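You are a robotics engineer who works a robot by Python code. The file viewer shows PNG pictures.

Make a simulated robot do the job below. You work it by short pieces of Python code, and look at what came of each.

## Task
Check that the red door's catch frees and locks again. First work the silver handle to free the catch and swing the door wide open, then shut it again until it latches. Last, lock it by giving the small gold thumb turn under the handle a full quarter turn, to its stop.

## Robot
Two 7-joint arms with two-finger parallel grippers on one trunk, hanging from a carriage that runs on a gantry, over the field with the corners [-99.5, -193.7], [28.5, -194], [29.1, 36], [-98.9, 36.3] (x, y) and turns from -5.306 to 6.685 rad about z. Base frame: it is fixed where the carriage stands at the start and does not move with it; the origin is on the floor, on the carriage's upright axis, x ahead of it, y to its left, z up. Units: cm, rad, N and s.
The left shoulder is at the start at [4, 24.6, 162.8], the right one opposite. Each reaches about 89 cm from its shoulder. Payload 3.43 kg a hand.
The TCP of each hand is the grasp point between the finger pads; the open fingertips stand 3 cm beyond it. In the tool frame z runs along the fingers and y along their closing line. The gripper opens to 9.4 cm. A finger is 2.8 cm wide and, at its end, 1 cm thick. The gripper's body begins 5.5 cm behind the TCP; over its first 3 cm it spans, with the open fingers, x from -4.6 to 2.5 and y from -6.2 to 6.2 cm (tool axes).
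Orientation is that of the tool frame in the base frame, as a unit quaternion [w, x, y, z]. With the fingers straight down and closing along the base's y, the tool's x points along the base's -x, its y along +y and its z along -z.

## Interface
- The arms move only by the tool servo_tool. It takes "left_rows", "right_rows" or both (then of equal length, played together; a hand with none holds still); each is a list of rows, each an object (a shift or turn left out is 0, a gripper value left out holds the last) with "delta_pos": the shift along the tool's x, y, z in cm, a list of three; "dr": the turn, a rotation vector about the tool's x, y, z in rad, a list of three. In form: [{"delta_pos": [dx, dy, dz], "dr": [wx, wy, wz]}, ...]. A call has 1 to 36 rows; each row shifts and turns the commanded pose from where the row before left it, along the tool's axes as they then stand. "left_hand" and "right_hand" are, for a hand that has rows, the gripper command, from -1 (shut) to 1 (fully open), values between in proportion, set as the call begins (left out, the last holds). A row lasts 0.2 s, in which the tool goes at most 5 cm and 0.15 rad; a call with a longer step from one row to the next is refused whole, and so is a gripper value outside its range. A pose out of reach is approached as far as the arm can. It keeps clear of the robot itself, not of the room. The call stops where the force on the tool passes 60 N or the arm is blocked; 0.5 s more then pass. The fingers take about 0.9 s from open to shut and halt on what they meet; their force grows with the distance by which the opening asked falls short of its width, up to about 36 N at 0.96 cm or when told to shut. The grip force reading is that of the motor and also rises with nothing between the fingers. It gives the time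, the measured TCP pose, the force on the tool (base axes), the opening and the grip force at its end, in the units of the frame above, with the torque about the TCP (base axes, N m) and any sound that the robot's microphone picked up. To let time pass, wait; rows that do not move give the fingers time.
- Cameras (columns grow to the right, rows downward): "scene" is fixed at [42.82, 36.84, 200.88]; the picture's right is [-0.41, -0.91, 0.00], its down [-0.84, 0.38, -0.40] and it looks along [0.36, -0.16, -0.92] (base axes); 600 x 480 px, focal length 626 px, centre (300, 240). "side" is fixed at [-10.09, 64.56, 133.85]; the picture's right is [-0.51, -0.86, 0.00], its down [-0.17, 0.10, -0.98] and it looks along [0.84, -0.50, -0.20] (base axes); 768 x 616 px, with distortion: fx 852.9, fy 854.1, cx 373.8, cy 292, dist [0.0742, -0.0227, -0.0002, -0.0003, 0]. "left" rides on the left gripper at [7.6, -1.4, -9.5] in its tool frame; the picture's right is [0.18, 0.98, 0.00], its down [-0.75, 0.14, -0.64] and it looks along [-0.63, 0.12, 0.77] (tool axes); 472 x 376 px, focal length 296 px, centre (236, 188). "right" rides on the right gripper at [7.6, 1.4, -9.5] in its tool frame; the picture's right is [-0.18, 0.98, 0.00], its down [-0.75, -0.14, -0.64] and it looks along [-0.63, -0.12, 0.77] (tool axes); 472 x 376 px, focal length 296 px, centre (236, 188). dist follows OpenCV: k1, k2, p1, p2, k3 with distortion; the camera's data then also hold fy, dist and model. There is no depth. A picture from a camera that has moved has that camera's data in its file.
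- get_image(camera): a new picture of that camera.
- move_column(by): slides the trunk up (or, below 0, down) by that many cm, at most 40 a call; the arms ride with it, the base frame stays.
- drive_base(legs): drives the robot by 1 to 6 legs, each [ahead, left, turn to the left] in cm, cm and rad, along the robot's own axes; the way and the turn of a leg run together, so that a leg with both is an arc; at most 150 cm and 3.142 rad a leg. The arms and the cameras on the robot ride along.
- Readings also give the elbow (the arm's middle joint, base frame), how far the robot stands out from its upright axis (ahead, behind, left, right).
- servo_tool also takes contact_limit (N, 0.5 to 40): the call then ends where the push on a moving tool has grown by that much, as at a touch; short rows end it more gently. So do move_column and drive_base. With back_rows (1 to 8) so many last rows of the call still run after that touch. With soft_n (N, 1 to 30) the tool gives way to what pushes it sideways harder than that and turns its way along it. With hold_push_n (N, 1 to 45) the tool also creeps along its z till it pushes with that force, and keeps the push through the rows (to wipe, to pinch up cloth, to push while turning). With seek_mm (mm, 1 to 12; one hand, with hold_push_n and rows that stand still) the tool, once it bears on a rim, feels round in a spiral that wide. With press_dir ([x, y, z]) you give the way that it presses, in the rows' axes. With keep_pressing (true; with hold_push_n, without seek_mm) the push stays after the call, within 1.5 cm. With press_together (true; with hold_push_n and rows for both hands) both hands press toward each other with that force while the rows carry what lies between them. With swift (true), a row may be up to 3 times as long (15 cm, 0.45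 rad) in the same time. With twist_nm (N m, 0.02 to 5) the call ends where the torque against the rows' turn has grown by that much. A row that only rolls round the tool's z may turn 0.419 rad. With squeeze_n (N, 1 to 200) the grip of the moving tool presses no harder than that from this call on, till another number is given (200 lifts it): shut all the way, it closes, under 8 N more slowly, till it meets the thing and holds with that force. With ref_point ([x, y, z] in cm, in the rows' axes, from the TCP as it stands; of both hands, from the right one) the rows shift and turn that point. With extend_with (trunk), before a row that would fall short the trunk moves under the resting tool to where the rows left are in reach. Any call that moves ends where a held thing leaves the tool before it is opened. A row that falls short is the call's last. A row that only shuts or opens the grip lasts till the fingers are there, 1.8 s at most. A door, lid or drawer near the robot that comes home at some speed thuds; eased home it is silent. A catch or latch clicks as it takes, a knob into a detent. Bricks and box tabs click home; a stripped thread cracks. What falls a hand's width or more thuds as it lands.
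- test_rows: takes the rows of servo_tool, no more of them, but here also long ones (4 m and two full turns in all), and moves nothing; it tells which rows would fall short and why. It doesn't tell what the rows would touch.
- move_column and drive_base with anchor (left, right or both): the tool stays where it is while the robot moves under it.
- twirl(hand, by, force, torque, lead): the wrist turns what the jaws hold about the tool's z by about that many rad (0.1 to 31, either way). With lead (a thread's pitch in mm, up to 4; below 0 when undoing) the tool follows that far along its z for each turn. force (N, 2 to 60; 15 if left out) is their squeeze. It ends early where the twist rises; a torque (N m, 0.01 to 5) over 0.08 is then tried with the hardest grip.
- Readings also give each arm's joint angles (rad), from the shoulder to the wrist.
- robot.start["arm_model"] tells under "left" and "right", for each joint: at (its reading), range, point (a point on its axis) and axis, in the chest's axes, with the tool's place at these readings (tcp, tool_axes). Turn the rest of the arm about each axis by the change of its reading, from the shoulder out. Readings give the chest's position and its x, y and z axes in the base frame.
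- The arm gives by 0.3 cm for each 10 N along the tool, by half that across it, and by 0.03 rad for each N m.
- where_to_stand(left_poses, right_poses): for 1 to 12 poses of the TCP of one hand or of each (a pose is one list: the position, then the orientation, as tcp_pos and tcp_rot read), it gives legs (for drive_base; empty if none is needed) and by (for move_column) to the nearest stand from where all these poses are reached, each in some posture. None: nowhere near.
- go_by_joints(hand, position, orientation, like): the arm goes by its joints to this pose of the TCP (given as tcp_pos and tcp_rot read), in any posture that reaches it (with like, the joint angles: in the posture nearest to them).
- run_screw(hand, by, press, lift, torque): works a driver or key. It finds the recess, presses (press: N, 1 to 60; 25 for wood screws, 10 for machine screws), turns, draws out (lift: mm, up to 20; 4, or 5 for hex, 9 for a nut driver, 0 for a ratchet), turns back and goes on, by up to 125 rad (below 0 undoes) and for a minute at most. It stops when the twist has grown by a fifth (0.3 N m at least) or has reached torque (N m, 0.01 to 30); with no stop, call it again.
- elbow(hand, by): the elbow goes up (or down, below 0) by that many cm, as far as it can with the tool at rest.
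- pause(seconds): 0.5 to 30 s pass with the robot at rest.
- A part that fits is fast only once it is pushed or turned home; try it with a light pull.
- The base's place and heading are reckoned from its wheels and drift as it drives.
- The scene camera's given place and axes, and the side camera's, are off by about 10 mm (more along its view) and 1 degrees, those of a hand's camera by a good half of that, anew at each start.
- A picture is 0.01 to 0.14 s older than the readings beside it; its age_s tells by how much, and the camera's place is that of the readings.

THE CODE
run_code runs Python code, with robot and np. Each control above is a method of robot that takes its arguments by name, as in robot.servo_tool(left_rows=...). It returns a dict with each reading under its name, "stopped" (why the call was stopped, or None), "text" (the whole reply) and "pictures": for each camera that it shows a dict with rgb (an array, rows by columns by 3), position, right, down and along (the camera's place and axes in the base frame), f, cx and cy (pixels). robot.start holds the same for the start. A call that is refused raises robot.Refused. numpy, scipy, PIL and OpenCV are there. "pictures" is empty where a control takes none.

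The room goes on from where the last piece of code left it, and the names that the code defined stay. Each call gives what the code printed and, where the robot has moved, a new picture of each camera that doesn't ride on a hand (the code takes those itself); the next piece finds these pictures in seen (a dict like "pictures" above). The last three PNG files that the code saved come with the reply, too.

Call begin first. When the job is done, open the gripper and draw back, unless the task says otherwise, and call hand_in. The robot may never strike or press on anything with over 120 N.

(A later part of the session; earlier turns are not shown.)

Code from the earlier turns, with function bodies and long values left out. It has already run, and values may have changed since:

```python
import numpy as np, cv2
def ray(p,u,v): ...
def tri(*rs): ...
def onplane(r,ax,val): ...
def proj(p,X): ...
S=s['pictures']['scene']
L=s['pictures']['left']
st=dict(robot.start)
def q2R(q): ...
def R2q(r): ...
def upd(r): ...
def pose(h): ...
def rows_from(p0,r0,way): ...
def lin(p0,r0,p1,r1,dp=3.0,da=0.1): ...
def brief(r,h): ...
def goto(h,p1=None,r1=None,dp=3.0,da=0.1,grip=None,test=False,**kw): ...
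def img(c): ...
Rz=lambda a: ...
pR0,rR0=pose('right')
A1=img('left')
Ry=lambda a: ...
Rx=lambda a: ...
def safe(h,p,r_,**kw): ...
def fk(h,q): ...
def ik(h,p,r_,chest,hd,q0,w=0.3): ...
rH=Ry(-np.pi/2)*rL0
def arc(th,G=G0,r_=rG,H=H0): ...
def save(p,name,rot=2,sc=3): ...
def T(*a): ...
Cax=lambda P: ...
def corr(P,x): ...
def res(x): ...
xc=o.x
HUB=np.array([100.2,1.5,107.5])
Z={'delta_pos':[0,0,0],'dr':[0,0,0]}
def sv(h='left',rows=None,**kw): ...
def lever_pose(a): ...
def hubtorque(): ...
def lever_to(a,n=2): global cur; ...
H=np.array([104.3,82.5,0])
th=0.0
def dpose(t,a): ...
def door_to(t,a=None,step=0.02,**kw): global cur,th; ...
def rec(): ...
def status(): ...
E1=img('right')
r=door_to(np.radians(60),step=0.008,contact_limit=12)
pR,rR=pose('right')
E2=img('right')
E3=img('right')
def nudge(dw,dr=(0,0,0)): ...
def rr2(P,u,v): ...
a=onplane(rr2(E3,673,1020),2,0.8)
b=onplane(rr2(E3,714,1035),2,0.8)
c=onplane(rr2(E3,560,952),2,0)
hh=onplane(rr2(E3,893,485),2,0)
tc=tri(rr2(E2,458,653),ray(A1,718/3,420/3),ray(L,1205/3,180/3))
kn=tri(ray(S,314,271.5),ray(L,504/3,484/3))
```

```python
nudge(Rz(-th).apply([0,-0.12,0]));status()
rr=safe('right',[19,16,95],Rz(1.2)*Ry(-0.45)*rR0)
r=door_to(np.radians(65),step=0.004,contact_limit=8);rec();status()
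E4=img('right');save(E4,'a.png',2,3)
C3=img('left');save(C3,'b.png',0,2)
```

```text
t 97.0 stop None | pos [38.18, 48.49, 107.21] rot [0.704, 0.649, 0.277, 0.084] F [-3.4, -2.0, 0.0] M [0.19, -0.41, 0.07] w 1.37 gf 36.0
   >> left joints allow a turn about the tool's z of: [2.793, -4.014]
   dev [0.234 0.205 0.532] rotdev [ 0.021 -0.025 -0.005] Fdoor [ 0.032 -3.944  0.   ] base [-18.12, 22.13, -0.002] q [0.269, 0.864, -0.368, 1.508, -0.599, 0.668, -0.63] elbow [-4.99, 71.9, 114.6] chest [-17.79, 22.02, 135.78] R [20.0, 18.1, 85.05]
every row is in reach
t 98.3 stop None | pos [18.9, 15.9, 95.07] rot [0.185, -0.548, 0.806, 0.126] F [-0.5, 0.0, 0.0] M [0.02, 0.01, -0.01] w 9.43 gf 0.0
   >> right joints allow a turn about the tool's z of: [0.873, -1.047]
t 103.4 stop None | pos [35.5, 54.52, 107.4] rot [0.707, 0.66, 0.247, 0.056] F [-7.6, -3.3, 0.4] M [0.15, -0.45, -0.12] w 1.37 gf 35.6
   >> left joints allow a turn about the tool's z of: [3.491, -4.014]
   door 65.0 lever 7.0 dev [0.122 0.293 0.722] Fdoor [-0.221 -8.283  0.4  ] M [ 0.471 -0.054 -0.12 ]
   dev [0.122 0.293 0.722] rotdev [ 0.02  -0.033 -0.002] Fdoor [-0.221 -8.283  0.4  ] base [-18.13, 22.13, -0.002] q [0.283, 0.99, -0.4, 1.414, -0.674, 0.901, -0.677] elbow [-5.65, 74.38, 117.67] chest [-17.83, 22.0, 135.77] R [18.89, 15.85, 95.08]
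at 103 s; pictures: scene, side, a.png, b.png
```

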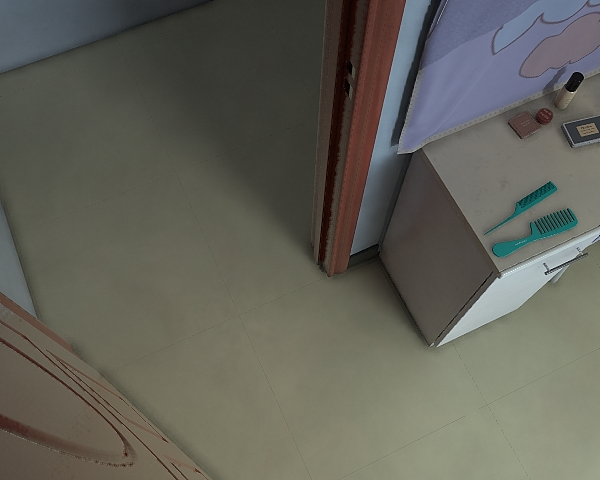

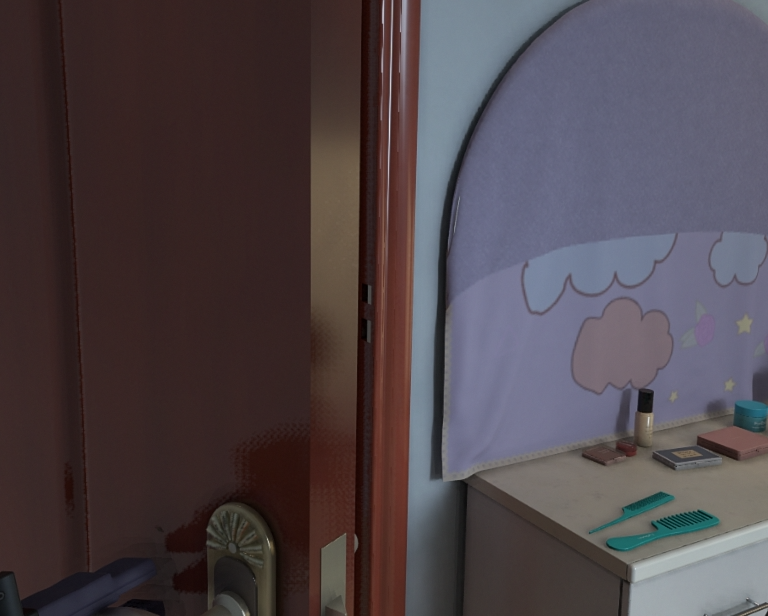

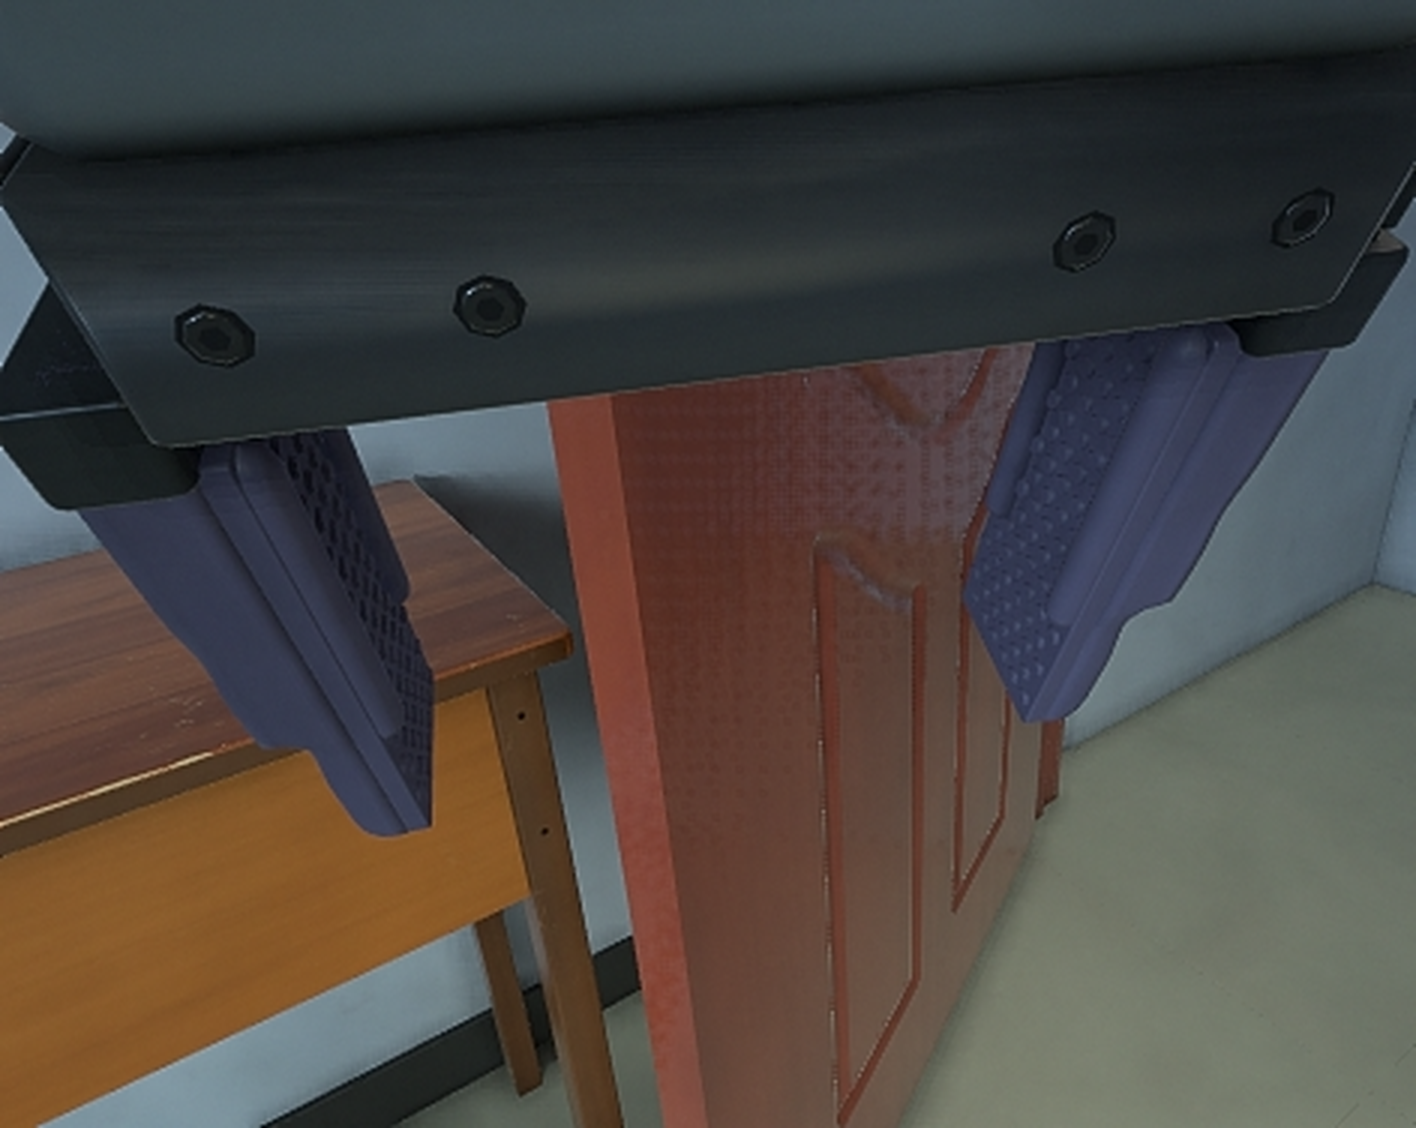

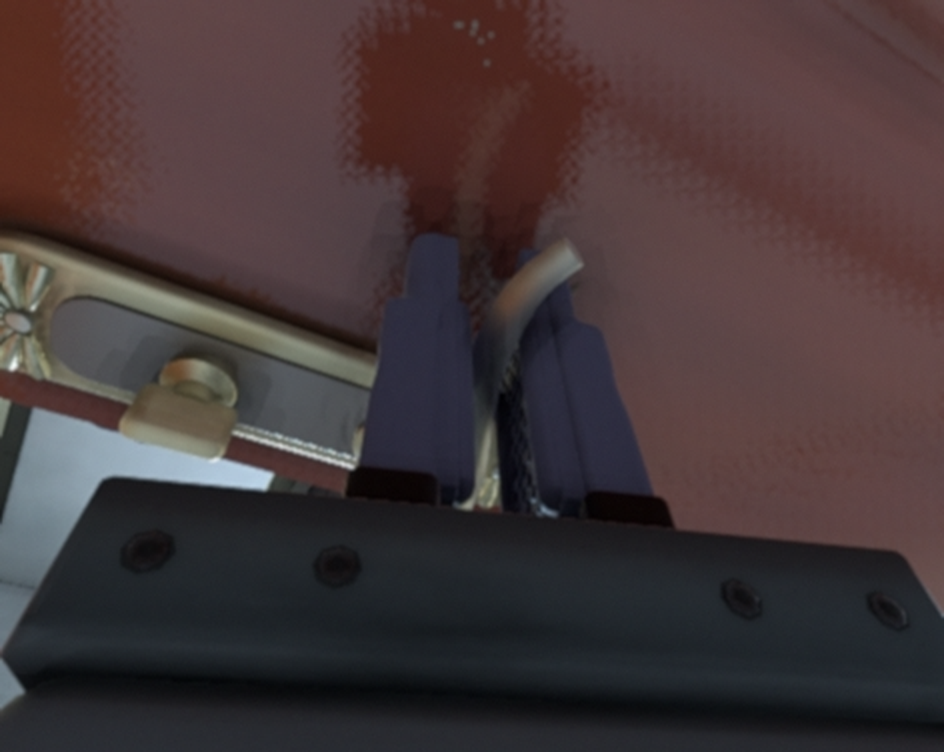

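```python
r=upd(robot.pause(seconds=1.0))
rr=safe('right',[14,-2,95],Ry(-0.35)*rR0)
for d in (58,50,44,39):
    r=door_to(np.radians(d),step=0.014);rec()
    if r['stopped'] or np.linalg.norm(st['left_force'][:2])>14:break
status()
```

```text
every row is in reach
t 107.3 stop None | pos [14.17, -1.9, 94.87] rot [0.178, 0.0, 0.984, -0.001] F [-0.1, -0.3, 0.0] M [0.0, -0.01, 0.01] w 9.43 gf 0.0
   >> right joints allow a turn about the tool's z of: [3.491, -3.316]
t 109.7 stop None | pos [39.33, 46.43, 107.22] rot [0.703, 0.644, 0.287, 0.097] F [-5.9, -2.9, 1.3] M [0.19, -0.44, -0.11] w 1.37 gf 35.4
   >> left joints allow a turn about the tool's z of: [2.793, -4.014]
   door 58.0 lever 7.0 dev [0.    0.26  0.542] Fdoor [-0.667 -6.54   1.3  ] M [ 0.474 -0.072 -0.11 ]
t 112.4 stop None | pos [45.15, 37.56, 107.25] rot [0.695, 0.62, 0.333, 0.144] F [-5.9, -3.2, 0.4] M [0.15, -0.34, 0.07] w 1.37 gf 35.6
   >> left joints allow a turn about the tool's z of: [3.316, -4.363]
   door 50.0 lever 7.0 dev [0.245 0.273 0.572] Fdoor [-1.341 -6.577  0.4  ] M [ 0.357 -0.104  0.07 ]
t 114.7 stop None | pos [49.95, 31.57, 107.35] rot [0.689, 0.601, 0.363, 0.179] F [-5.6, -3.4, 1.3] M [0.14, -0.2, 0.2] w 1.37 gf 35.9
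   >> left joints allow a turn about the tool's z of: [3.491, -4.363]
   door 44.0 lever 7.0 dev [0.123 0.081 0.672] Fdoor [-1.666 -6.336  1.3  ] M [ 0.24  -0.047  0.2  ]
t 117.0 stop None | pos [54.69, 26.99, 107.18] rot [0.681, 0.584, 0.389, 0.21] F [-5.0, -4.8, 1.1] M [0.17, -0.22, -0.01] w 1.37 gf 36.0
   >> left joints allow a turn about the tool's z of: [3.491, -3.142]
   door 39.0 lever 7.0 dev [0.219 0.112 0.502] Fdoor [-0.865 -6.877  1.1  ] M [ 0.271 -0.064 -0.01 ]
   dev [0.219 0.112 0.502] rotdev [ 0.019 -0.022 -0.006] Fdoor [-0.865 -6.877  1.1  ] base [-18.12, 22.13, -0.002] q [0.595, 0.244, -0.569, 1.173, -0.258, 0.122, -0.803] elbow [6.98, 53.22, 109.99] chest [-17.78, 21.99, 135.82] R [14.31, -1.74, 94.84]
at 117 s; pictures: scene, side
```

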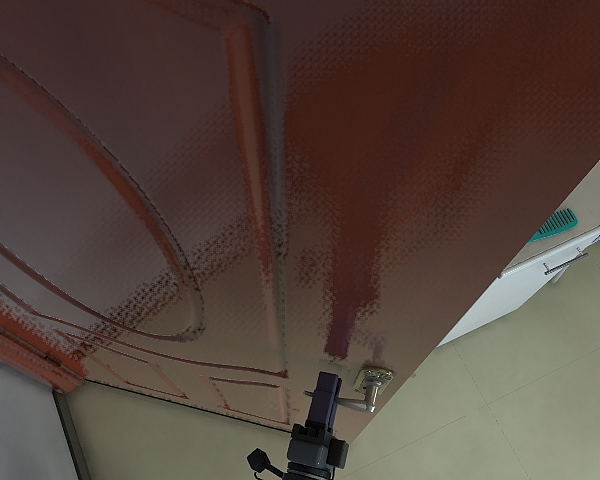

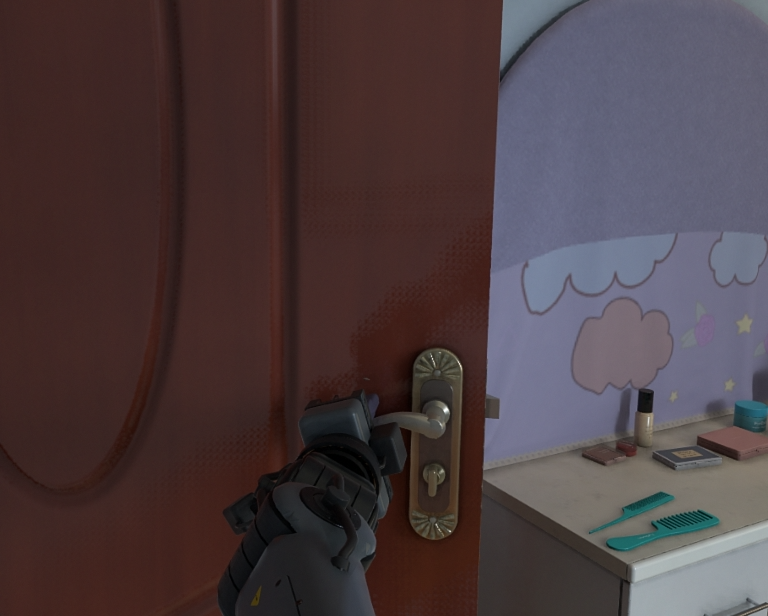

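```python
def relax():
    F=Rz(th).apply(st['left_force'])
    if abs(F[1])>4: nudge(Rz(-th).apply([0,float(np.clip(F[1]*0.022,-0.25,0.25)),0]))
ok=lambda r:(not r['stopped']) and np.linalg.norm(st['left_force'][:2])<15
relax()
r=upd(robot.drive_base(legs=[[19,-20,0]],anchor='left'));brief(r,'left');status()
if ok(r):
    for d in (32,25,18):
        relax();r=door_to(np.radians(d),step=0.014);rec()
        if not ok(r):break
if ok(r):
    r=upd(robot.drive_base(legs=[[24,-10,0]],anchor='left'));brief(r,'left');status()
if ok(r):
    for d in (12,6):
        relax();r=door_to(np.radians(d),step=0.012);rec()
        if not ok(r):break
status()
C3=img('left');save(C3,'b.png',0,2)
```

```text
t 117.8 stop None | pos [54.68, 26.99, 107.19] rot [0.68, 0.584, 0.39, 0.21] F [-2.7, -4.4, 0.1] M [0.2, -0.24, -0.08] w 1.37 gf 35.8
   >> left joints allow a turn about the tool's z of: [3.491, -3.142]
t 124.1 stop None | pos [54.55, 27.23, 107.34] rot [0.68, 0.583, 0.39, 0.213] F [-3.6, -2.8, 1.6] M [0.13, -0.17, 0.1] w 1.37 gf 36.0
   dev [-0.04   0.21   0.662] rotdev [ 0.021 -0.024  0.   ] Fdoor [-1.036 -4.442  1.6  ] base [1.67, 2.47, -0.0] q [-0.096, 0.78, -0.187, 1.857, -0.244, 0.253, -0.581] elbow [5.69, 50.0, 111.23] chest [1.02, 1.96, 135.69] R [33.04, -21.9, 94.96]
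t 124.9 stop None | pos [54.65, 27.11, 107.32] rot [0.679, 0.585, 0.386, 0.218] F [-0.1, 0.7, -2.2] M [0.33, -0.33, -0.01] w 1.36 gf 35.8
   >> left joints allow a turn about the tool's z of: [2.618, -4.014]
t 127.4 stop None | pos [61.57, 21.5, 107.38] rot [0.666, 0.56, 0.421, 0.257] F [-0.3, 0.8, 0.0] M [0.22, -0.14, -0.06] w 1.37 gf 36.6
   >> left joints allow a turn about the tool's z of: [2.618, -4.189]
   door 32.0 lever 7.0 dev [-0.072  0.097  0.702] Fdoor [-0.678  0.519  0.   ] M [ 0.261 -0.002 -0.06 ]
t 129.9 stop None | pos [69.37, 16.74, 107.24] rot [0.652, 0.53, 0.454, 0.295] F [-0.4, -0.3, 0.9] M [0.24, -0.12, 0.1] w 1.37 gf 36.0
   >> left joints allow a turn about the tool's z of: [3.316, -2.618]
   door 25.0 lever 7.0 dev [-0.026  0.111  0.562] Fdoor [-0.236 -0.441  0.9  ] M [ 0.268 -0.007  0.1  ]
t 132.4 stop None | pos [77.56, 12.79, 107.33] rot [0.632, 0.502, 0.486, 0.335] F [-0.8, -1.4, 0.4] M [0.2, -0.16, 0.0] w 1.37 gf 36.0
   >> left joints allow a turn about the tool's z of: [3.665, -2.094]
   door 18.0 lever 7.0 dev [-0.05  -0.09   0.652] Fdoor [-0.328 -1.579  0.4  ] M [ 0.24 -0.09  0.  ]
t 138.3 stop None | pos [77.7, 12.9, 107.34] rot [0.631, 0.501, 0.488, 0.335] F [-2.8, -9.1, 1.6] M [0.24, 0.02, 0.09] w 1.37 gf 35.8
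   dev [0.049 0.058 0.662] rotdev [ 0.028 -0.02   0.001] Fdoor [ 0.149 -9.52   1.6  ] base [25.43, -8.23, 0.006] q [-0.182, 0.548, -0.314, 2.037, 0.131, -0.127, -0.857] elbow [26.52, 33.51, 106.19] chest [25.28, -7.91, 135.78] R [57.59, -31.64, 95.03]
t 139.1 stop None | pos [77.69, 12.9, 107.39] rot [0.63, 0.503, 0.486, 0.338] F [0.7, 1.1, 1.2] M [0.21, -0.11, -0.06] w 1.37 gf 36.3
   >> left joints allow a turn about the tool's z of: [2.269, -4.189]
t 141.6 stop None | pos [85.17, 10.51, 107.43] rot [0.612, 0.479, 0.509, 0.372] F [0.1, 2.4, -2.1] M [0.3, -0.04, 0.1] w 1.4 gf 35.4
   >> left joints allow a turn about the tool's z of: [2.443, -2.618]
   door 12.0 lever 7.0 dev [0.096 0.077 0.752] Fdoor [-0.401  2.368 -2.1  ] M [0.302 0.023 0.1  ]
t 144.1 stop None | pos [92.6, 8.8, 107.54] rot [0.593, 0.45, 0.532, 0.404] F [-0.6, 1.9, -5.7] M [0.58, -0.09, 0.12] w 1.4 gf 35.5
   >> left joints allow a turn about the tool's z of: [3.142, -1.745]
   door 6.0 lever 7.0 dev [-0.092 -0.048  0.862] Fdoor [-0.795  1.827 -5.7  ] M [ 0.586 -0.029  0.12 ]
   dev [-0.092 -0.048  0.862] rotdev [ 0.045 -0.024 -0.002] Fdoor [-0.795  1.827 -5.7  ] base [25.43, -8.22, 0.006] q [0.246, 0.216, -0.436, 1.581, 0.281, -0.194, -1.056] elbow [40.16, 22.6, 103.81] chest [25.26, -7.76, 135.77] R [57.51, -31.52, 94.87]
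at 144 s; pictures: scene, side, b.png
```

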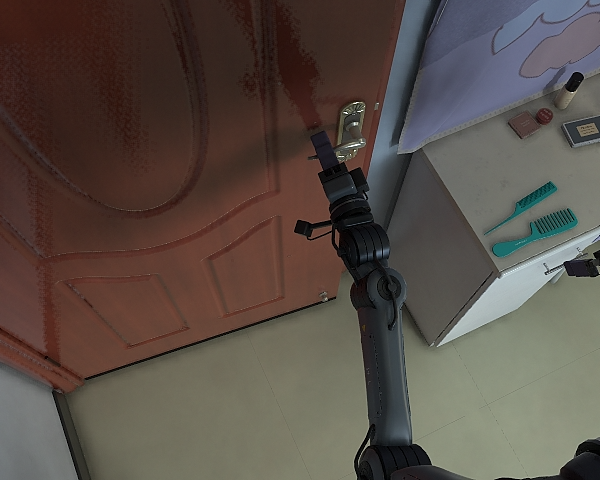

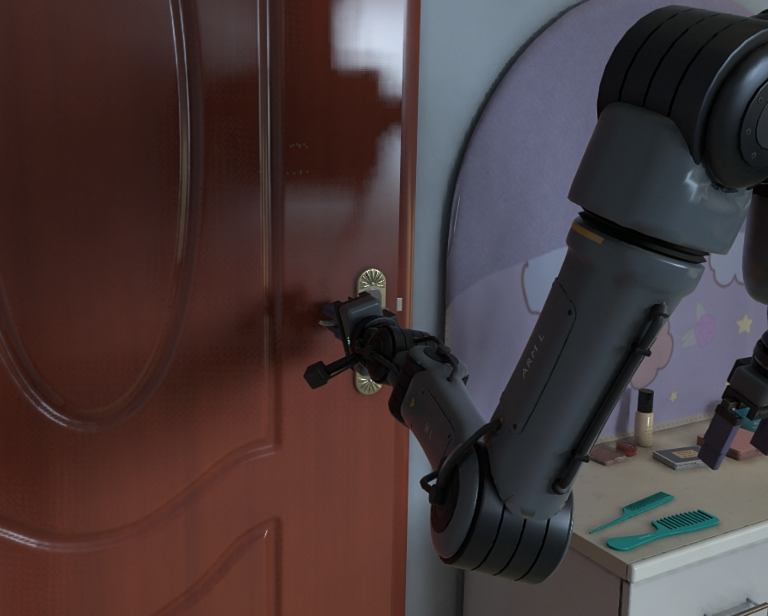

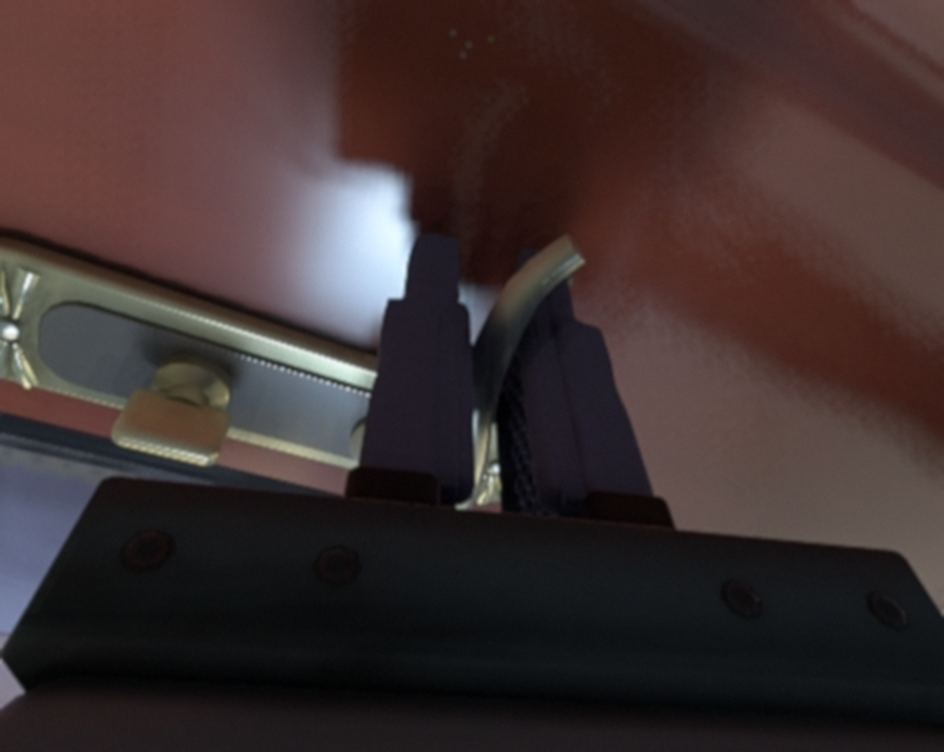

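```python
nudge([0,0,-0.5])
r=door_to(np.radians(6),np.radians(38))
r=door_to(np.radians(6),np.radians(43))
p,_=pose('left');hubw=H+Rz(-th).apply(HUB-H);print('T',(np.cross((p-hubw)/100,st['left_force'])+st['left_moment'])[0])
r=door_to(np.radians(1.0),step=0.008,contact_limit=10)
if not r['stopped']:
    r=sv(rows=[{'delta_pos':[0,0,0.15],'dr':[0,0,0]}]*14,contact_limit=7)
    r=sv(rows=[Z]*3)
C3=img('left');save(C3,'b.png',0,2)
```

```text
t 145.1 stop None | pos [92.83, 8.72, 107.28] rot [0.598, 0.444, 0.534, 0.401] F [0.2, 1.4, 3.4] M [0.1, -0.03, 0.1] w 1.37 gf 36.2
   >> left joints allow a turn about the tool's z of: [3.142, -1.745]
t 147.2 stop None | pos [92.87, 7.7, 104.23] rot [0.681, 0.285, 0.634, 0.233] F [0.5, 2.9, 4.5] M [0.34, 0.09, -0.08] w 1.4 gf 35.9
   >> left joints allow a turn about the tool's z of: [3.84, -1.047]
   door 6.0 lever 38.0 dev [0.291 0.242 0.797] Fdoor [0.194 2.936 4.5  ] M [ 0.329  0.125 -0.08 ]
t 148.3 stop None | pos [92.81, 7.33, 103.74] rot [0.689, 0.259, 0.646, 0.204] F [0.3, 4.4, 6.0] M [0.37, -0.04, -0.08] w 1.4 gf 36.0
   >> left joints allow a turn about the tool's z of: [3.84, -1.047]
   door 6.0 lever 43.0 dev [0.27  0.242 0.742] Fdoor [-0.162  4.407  6.   ] M [ 0.372 -0.001 -0.08 ]
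T 0.8329024095259648
t 151.8 stop None | pos [99.35, 6.67, 103.79] rot [0.679, 0.232, 0.656, 0.234] F [0.7, 4.1, 3.2] M [0.46, 0.02, -0.08] w 1.4 gf 36.2
   >> left joints allow a turn about the tool's z of: [4.363, -0.698]
   door 1.0 lever 43.0 dev [0.214 0.296 0.792] Fdoor [0.628 4.112 3.2  ] M [ 0.46   0.028 -0.08 ]
t 154.6 stop stopped in row 12 (left hand): the force on the tool changed by as much as was asked; the commanded pose now lies on the row's line, as far along as the tool got | pos [100.62, 6.63, 103.79] rot [0.676, 0.233, 0.657, 0.239] F [-3.8, 3.0, 2.1] M [0.53, 0.03, -0.13] w 1.4 gf 36.0
   >> left joints allow a turn about the tool's z of: [4.363, -0.873]
   >> heard: click
   >> stopped in row 12 (left hand): the force on the tool changed by as much as was asked; the commanded pose now lies on the row's line, as far along as the tool got
t 155.3 stop None | pos [100.62, 6.61, 103.76] rot [0.677, 0.231, 0.658, 0.235] F [-3.1, 4.8, 5.0] M [0.44, 0.11, 0.2] w 1.4 gf 36.1
   >> left joints allow a turn about the tool's z of: [4.363, -0.873]
at 155 s; pictures: scene, side, b.png
```

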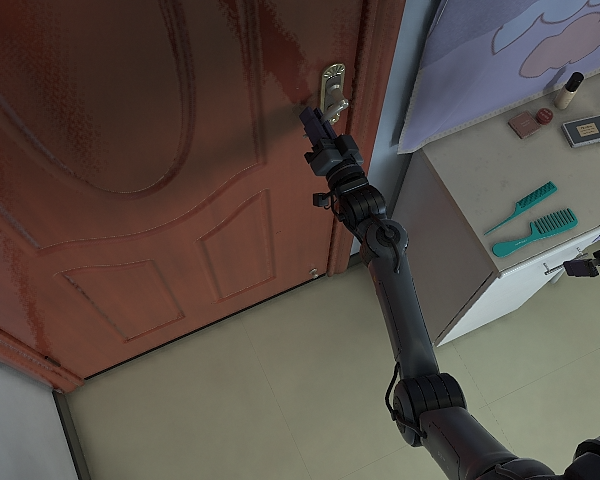

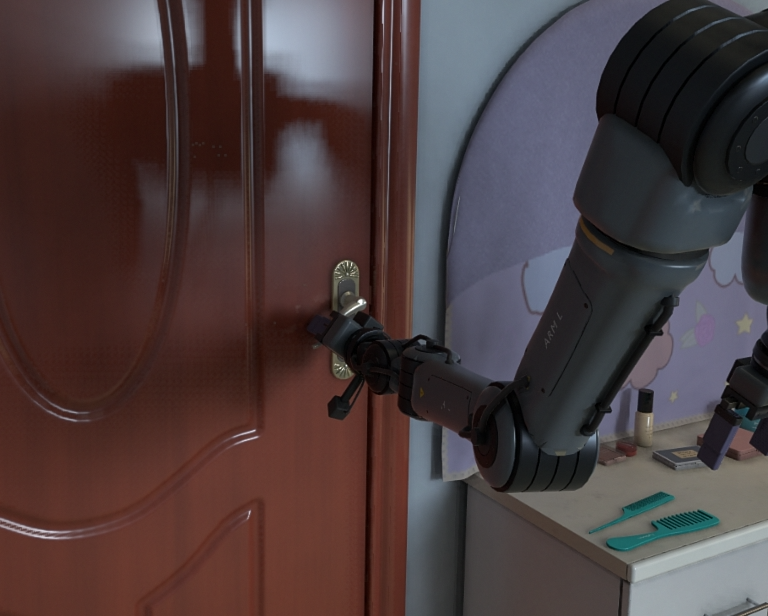

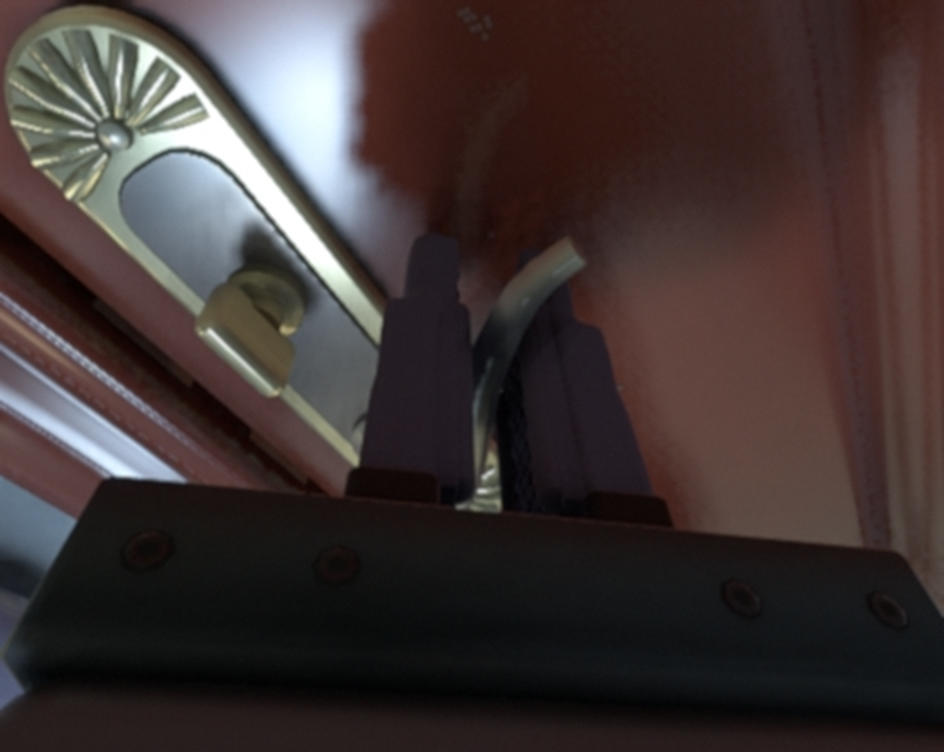

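```python
r=sv(rows=[{'delta_pos':[0,0,0.08],'dr':[0,0,0]},Z,Z,Z])
def rot_about(c,ang,n,**kw):
    p0,r0=pose('left')
    way=[(c+Rx(ang*i/n).apply(p0-c),Rx(ang*i/n)*r0) for i in range(1,n+1)]
    return sv(rows=rows_from(p0,r0,way)+[Z,Z,Z],**kw)
r=rot_about(HUB,np.radians(30),10);print('T',hubtorque())
r=rot_about(HUB,np.radians(5),3);print('T',hubtorque())
r=sv(rows=[{'delta_pos':[0,0,-0.1],'dr':[0,0,0]}]*10,contact_limit=10)
r=sv(rows=[Z]*3)
C3=img('left');save(C3,'b.png',0,2)
```

```text
t 156.2 stop None | pos [100.62, 6.61, 103.76] rot [0.677, 0.231, 0.658, 0.237] F [-6.0, 4.3, 3.6] M [0.44, 0.07, 0.19] w 1.4 gf 36.1
   >> left joints allow a turn about the tool's z of: [4.363, -0.873]
t 158.9 stop None | pos [100.46, 7.84, 106.54] rot [0.598, 0.395, 0.576, 0.393] F [-6.0, 5.4, 1.3] M [0.24, 0.04, -0.08] w 1.35 gf 35.8
   >> left joints allow a turn about the tool's z of: [3.84, -1.396]
T 0.37425999999999965
t 160.2 stop None | pos [100.46, 7.94, 107.2] rot [0.581, 0.42, 0.558, 0.419] F [-3.2, 3.9, 1.9] M [0.11, 0.05, -0.1] w 1.35 gf 36.0
   >> left joints allow a turn about the tool's z of: [3.84, -1.571]
T 0.2440599999999999
t 162.7 stop stopped in row 10 (left hand): the force on the tool changed by as much as was asked; the commanded pose now lies on the row's line, as far along as the tool got | pos [100.32, 8.07, 107.32] rot [0.578, 0.423, 0.556, 0.422] F [4.1, 2.0, 0.7] M [0.3, -0.11, -0.02] w 1.35 gf 36.0
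   >> left joints allow a turn about the tool's z of: [3.665, -1.571]
   >> stopped in row 10 (left hand): the force on the tool changed by as much as was asked; the commanded pose now lies on the row's line, as far along as the tool got
t 163.3 stop None | pos [100.32, 8.07, 107.31] rot [0.579, 0.423, 0.557, 0.421] F [3.5, 2.7, 1.1] M [0.18, -0.03, -0.07] w 1.35 gf 35.7
   >> left joints allow a turn about the tool's z of: [3.665, -1.571]
at 163 s; pictures: scene, side, b.png
```

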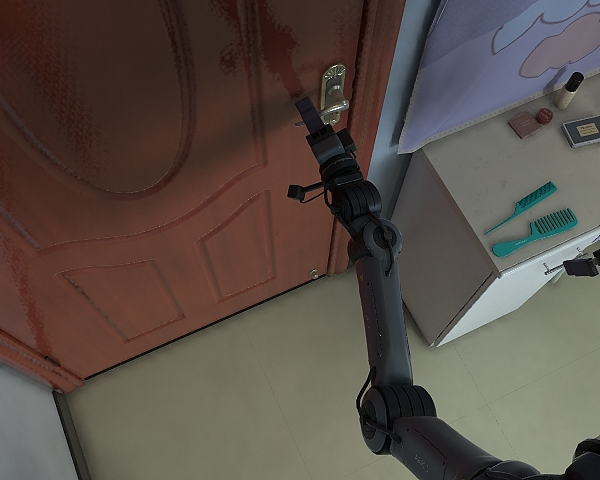

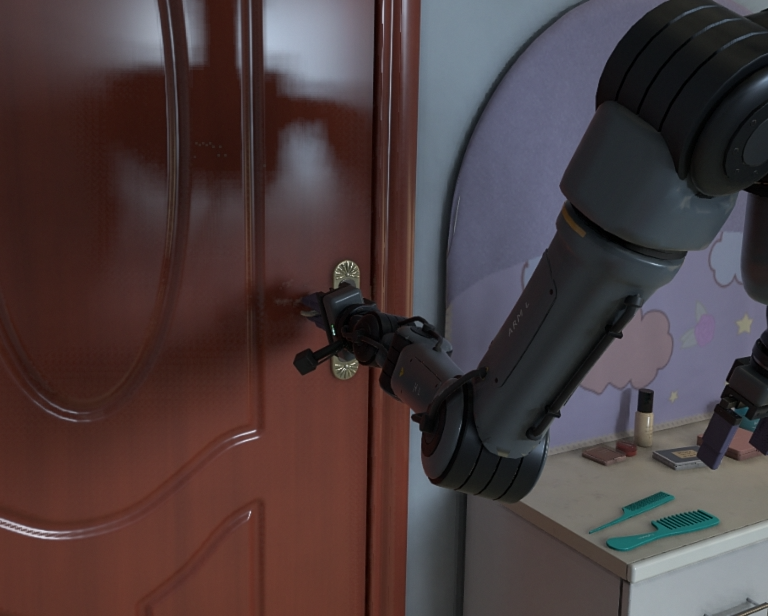

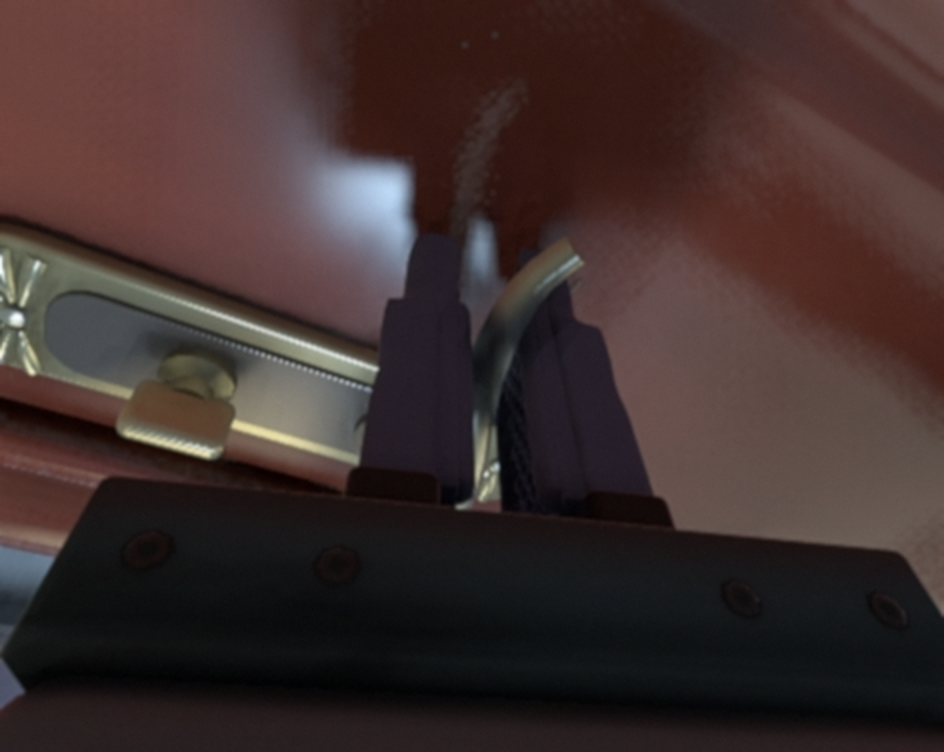

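```python
r=sv(rows=[{'delta_pos':[0,0,0.15],'dr':[0,0,0]}]*3+[Z]*3)
r=sv(rows=[Z]*6,left_hand=0.0)
p,r_=pose('left')
r=goto('left',p-[8,0,0],r_,dp=1.5)
TT=np.array([100.2,1.53,101.55])
r=safe('left',TT-[7,0,0],rH,da=0.12)
r=sv(rows=[Z]*4,left_hand=-0.35)
print(st['left_joint angles'])
F1=img('left');save(F1,'a.png',0,3)
for sgn in(1,-1):
    t=robot.test_rows(left_rows=[{'delta_pos':[0,0,7],'dr':[0,0,0]}]+[{'delta_pos':[0,0,0],'dr':[0,0,sgn*0.1]}]*18);print(sgn,t['text'])
Q=corr(F1,xc)
for nm,X in(('tb',[104.165,1.545,101.527]),('tt',[101.728,1.55,102.707]),('tbo',[101.71,1.47,100.472])):print(nm,proj(Q,X)*3)
```

```text
t 164.6 stop None | pos [100.48, 7.97, 107.33] rot [0.58, 0.421, 0.557, 0.419] F [-2.9, 3.7, 0.3] M [0.14, -0.07, 0.1] w 1.35 gf 35.9
   >> left joints allow a turn about the tool's z of: [3.665, -1.571]
t 167.4 stop None | pos [100.46, 7.85, 107.39] rot [0.577, 0.425, 0.558, 0.419] F [0.6, -0.5, -0.3] M [0.0, 0.02, -0.02] w 4.69 gf 0.1
   >> left joints allow a turn about the tool's z of: [3.665, -1.571]
t 169.1 stop None | pos [92.62, 7.65, 106.98] rot [0.581, 0.42, 0.558, 0.418] F [0.6, -0.3, -0.1] M [0.0, 0.04, -0.03] w 4.69 gf 0.0
   >> left joints allow a turn about the tool's z of: [3.316, -1.571]
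every row is in reach
t 171.8 stop None | pos [93.22, 1.43, 101.72] rot [0.707, -0.002, 0.707, 0.0] F [0.2, -0.1, 0.4] M [-0.02, -0.01, 0.03] w 4.69 gf 0.1
   >> left joints allow a turn about the tool's z of: [4.887, 0.0]
t 172.9 stop None | pos [93.21, 1.62, 101.87] rot [0.707, -0.001, 0.707, 0.0] F [0.7, -0.6, -0.4] M [0.01, 0.02, -0.02] w 3.05 gf 0.1
   >> left joints allow a turn about the tool's z of: [4.887, 0.0]
[0.222, -0.168, -0.281, 1.339, 0.305, 0.0, -0.098]
1 every row is in reach
-1 every row is in reach
tb [709.138 255.366]
tt [701.436 350.691]
tbo [716.763 249.824]
at 173 s; pictures: scene, side, a.png
```

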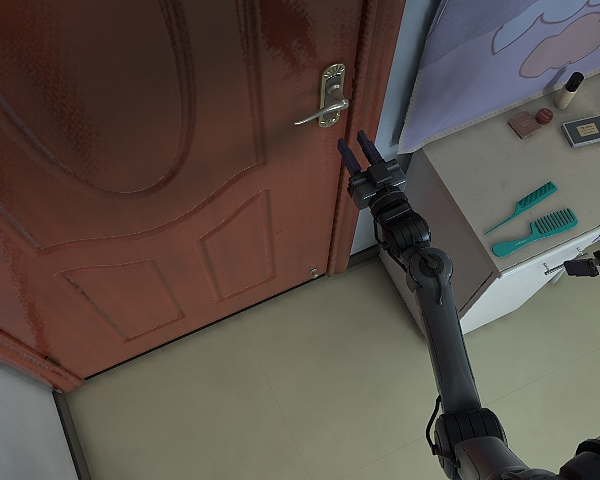

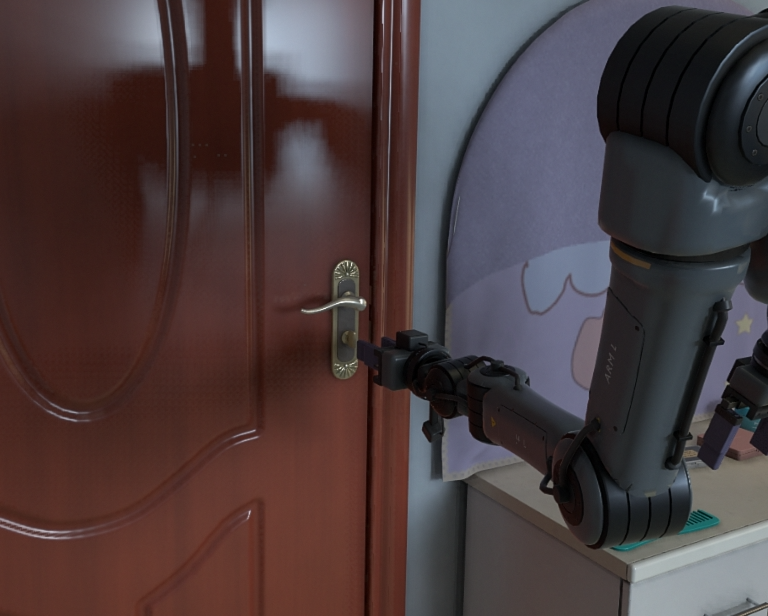

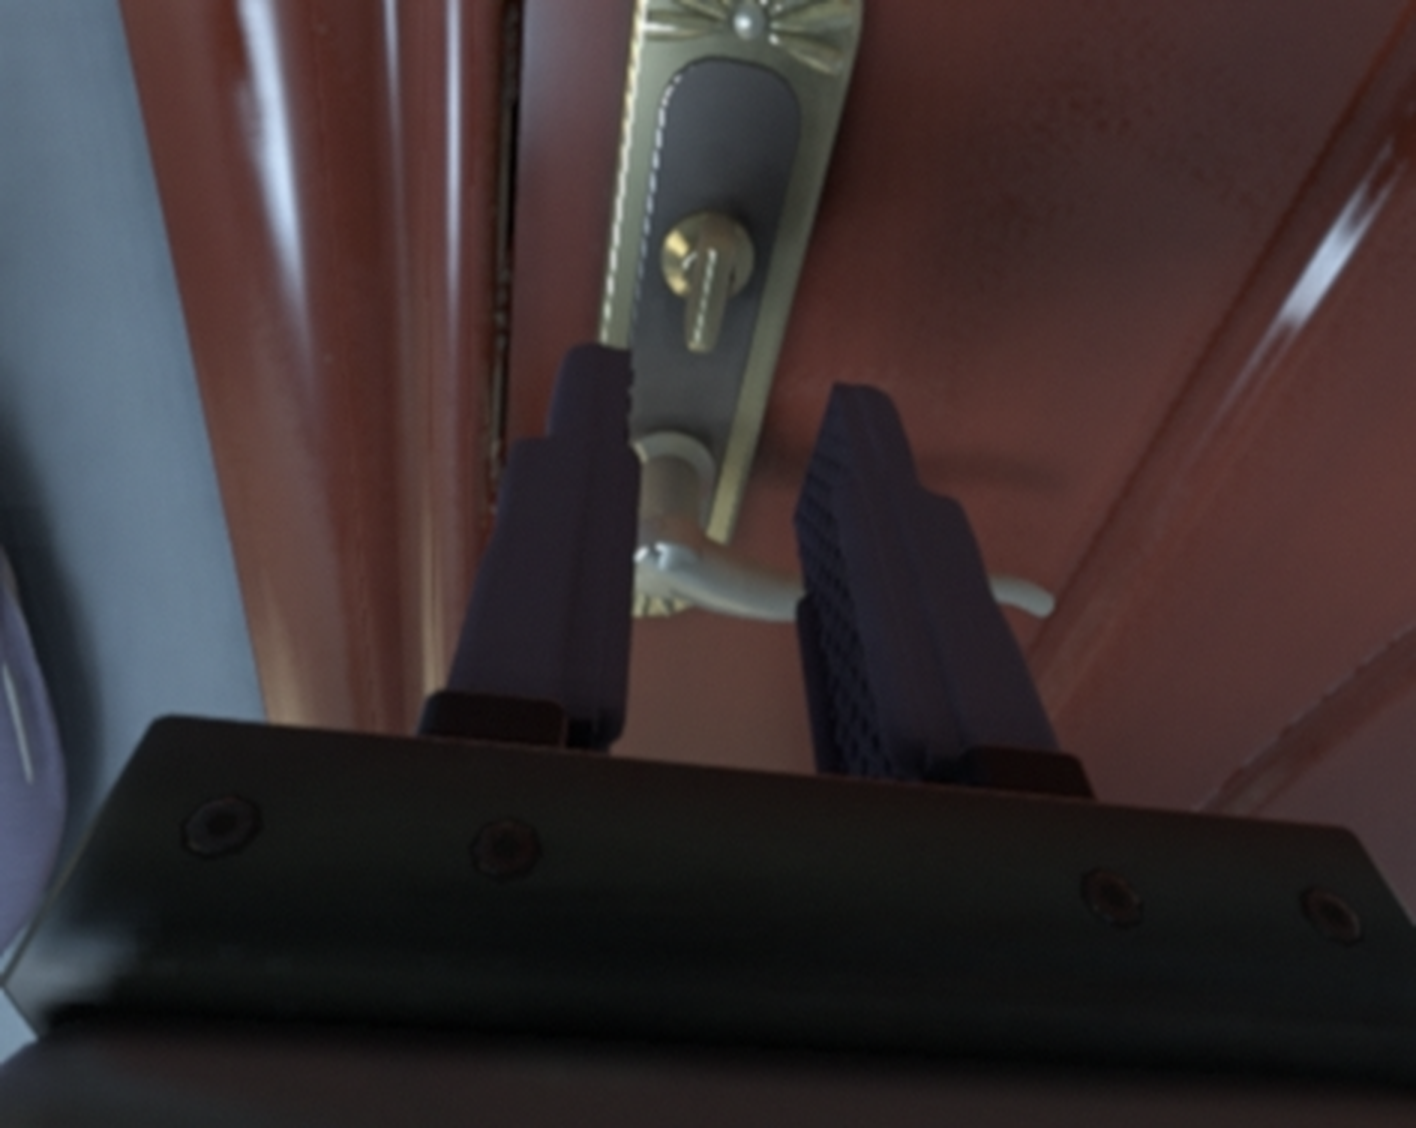

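```python
r=goto('left',TT-[2,0,0],rH,dp=0.6,contact_limit=5)
r=goto('left',TT,rH,dp=0.3,contact_limit=5)
F2=img('left');save(F2,'a.png',0,2)
r=sv(rows=[Z]*8,left_hand=-1,squeeze_n=20)
F3=img('left');save(F3,'b.png',0,2)
```

```text
t 175.3 stop None | pos [98.24, 1.56, 101.43] rot [0.707, 0.002, 0.707, -0.004] F [0.3, 0.1, 0.4] M [0.0, -0.01, 0.02] w 3.05 gf 0.2
   >> left joints allow a turn about the tool's z of: [5.061, 0.0]
t 177.0 stop None | pos [100.13, 1.42, 101.45] rot [0.707, -0.001, 0.707, 0.0] F [0.2, -0.6, 0.0] M [0.0, 0.03, 0.0] w 3.05 gf 0.0
   >> left joints allow a turn about the tool's z of: [5.236, -0.175]
t 179.8 stop None | pos [100.04, 1.57, 101.44] rot [0.707, -0.002, 0.707, 0.001] F [0.2, 3.5, 0.2] M [-0.03, 0.0, 0.0] w 1.17 gf 20.6
   >> left joints allow a turn about the tool's z of: [5.236, -0.175]
at 180 s; pictures: scene, side, a.png, b.png
```

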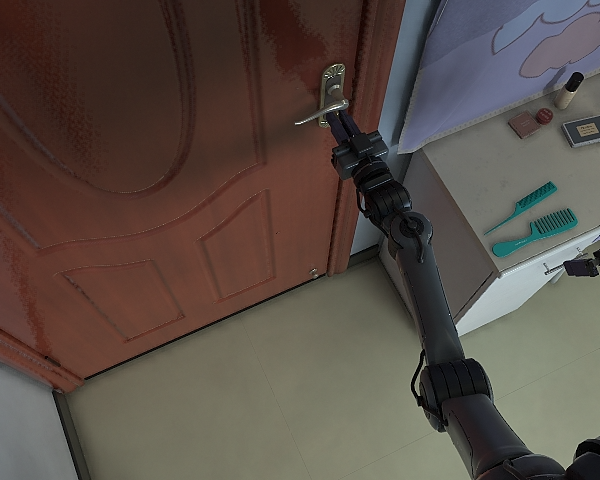

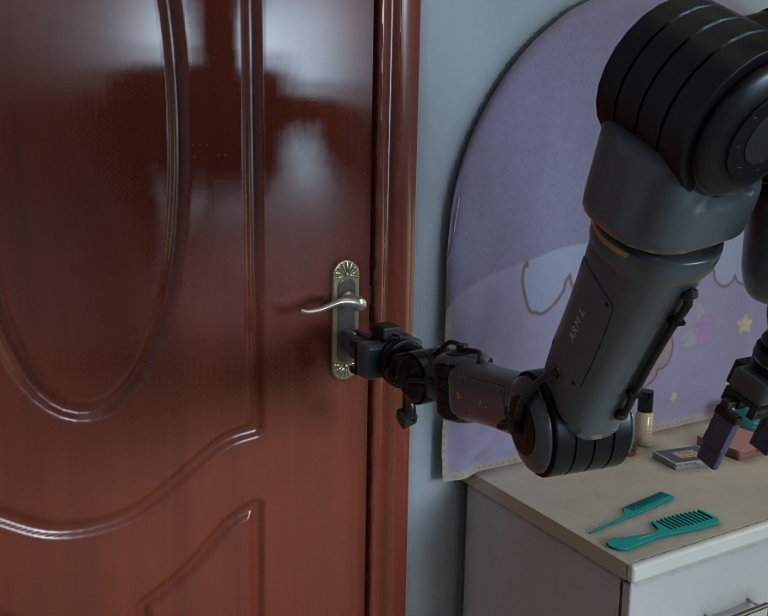

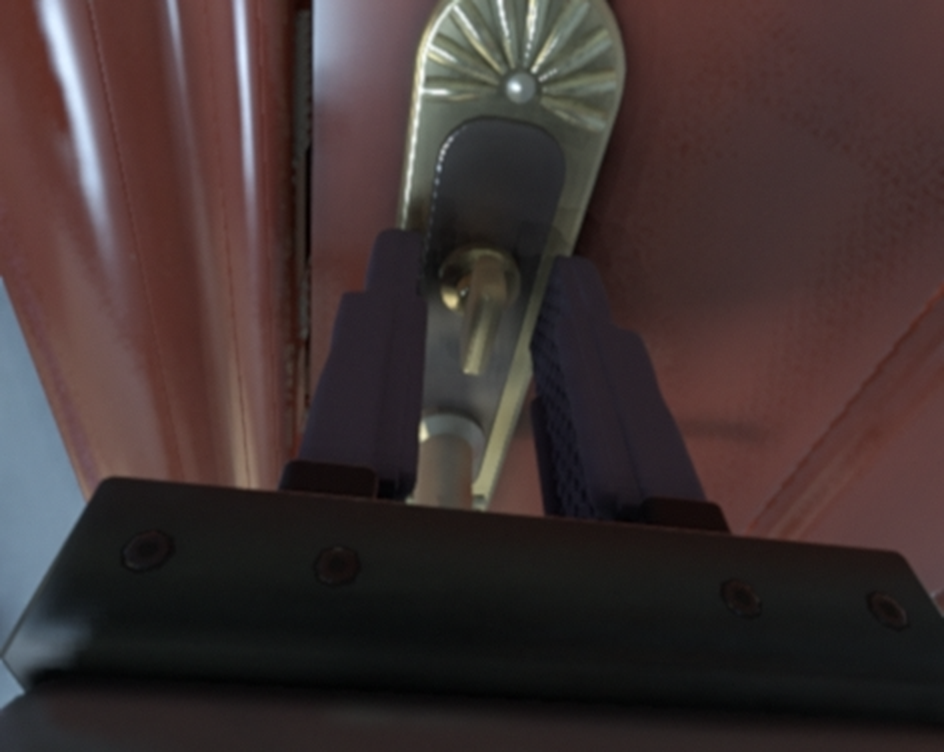

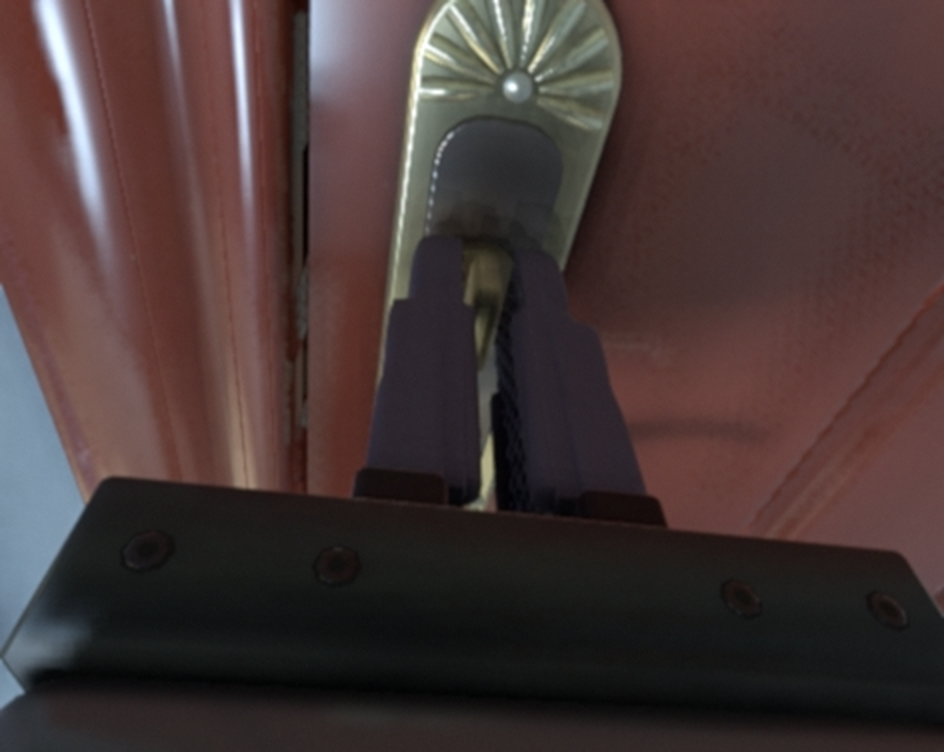

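```python
def roll_now():
    _,r_=pose('left');return np.degrees((r_*rH.inv()).as_rotvec()[0])
def turn(a,n,**kw):
    r=sv(rows=[{'delta_pos':[0,0,0],'dr':[0,0,a/n]}]*n+[Z]*3,**kw);print('   roll',round(roll_now(),1));return r
r=turn(0.24,8,twist_nm=0.2)
F4=img('left');save(F4,'a.png',0,2)
```

```text
t 182.1 stop None | pos [100.06, 1.6, 101.45] rot [0.701, 0.083, 0.703, 0.087] F [-1.6, 3.1, 1.8] M [-0.04, 0.05, 0.01] w 1.17 gf 21.1
   >> left joints allow a turn about the tool's z of: [5.061, -0.524]
   roll 13.8
at 182 s; pictures: scene, side, a.png
```

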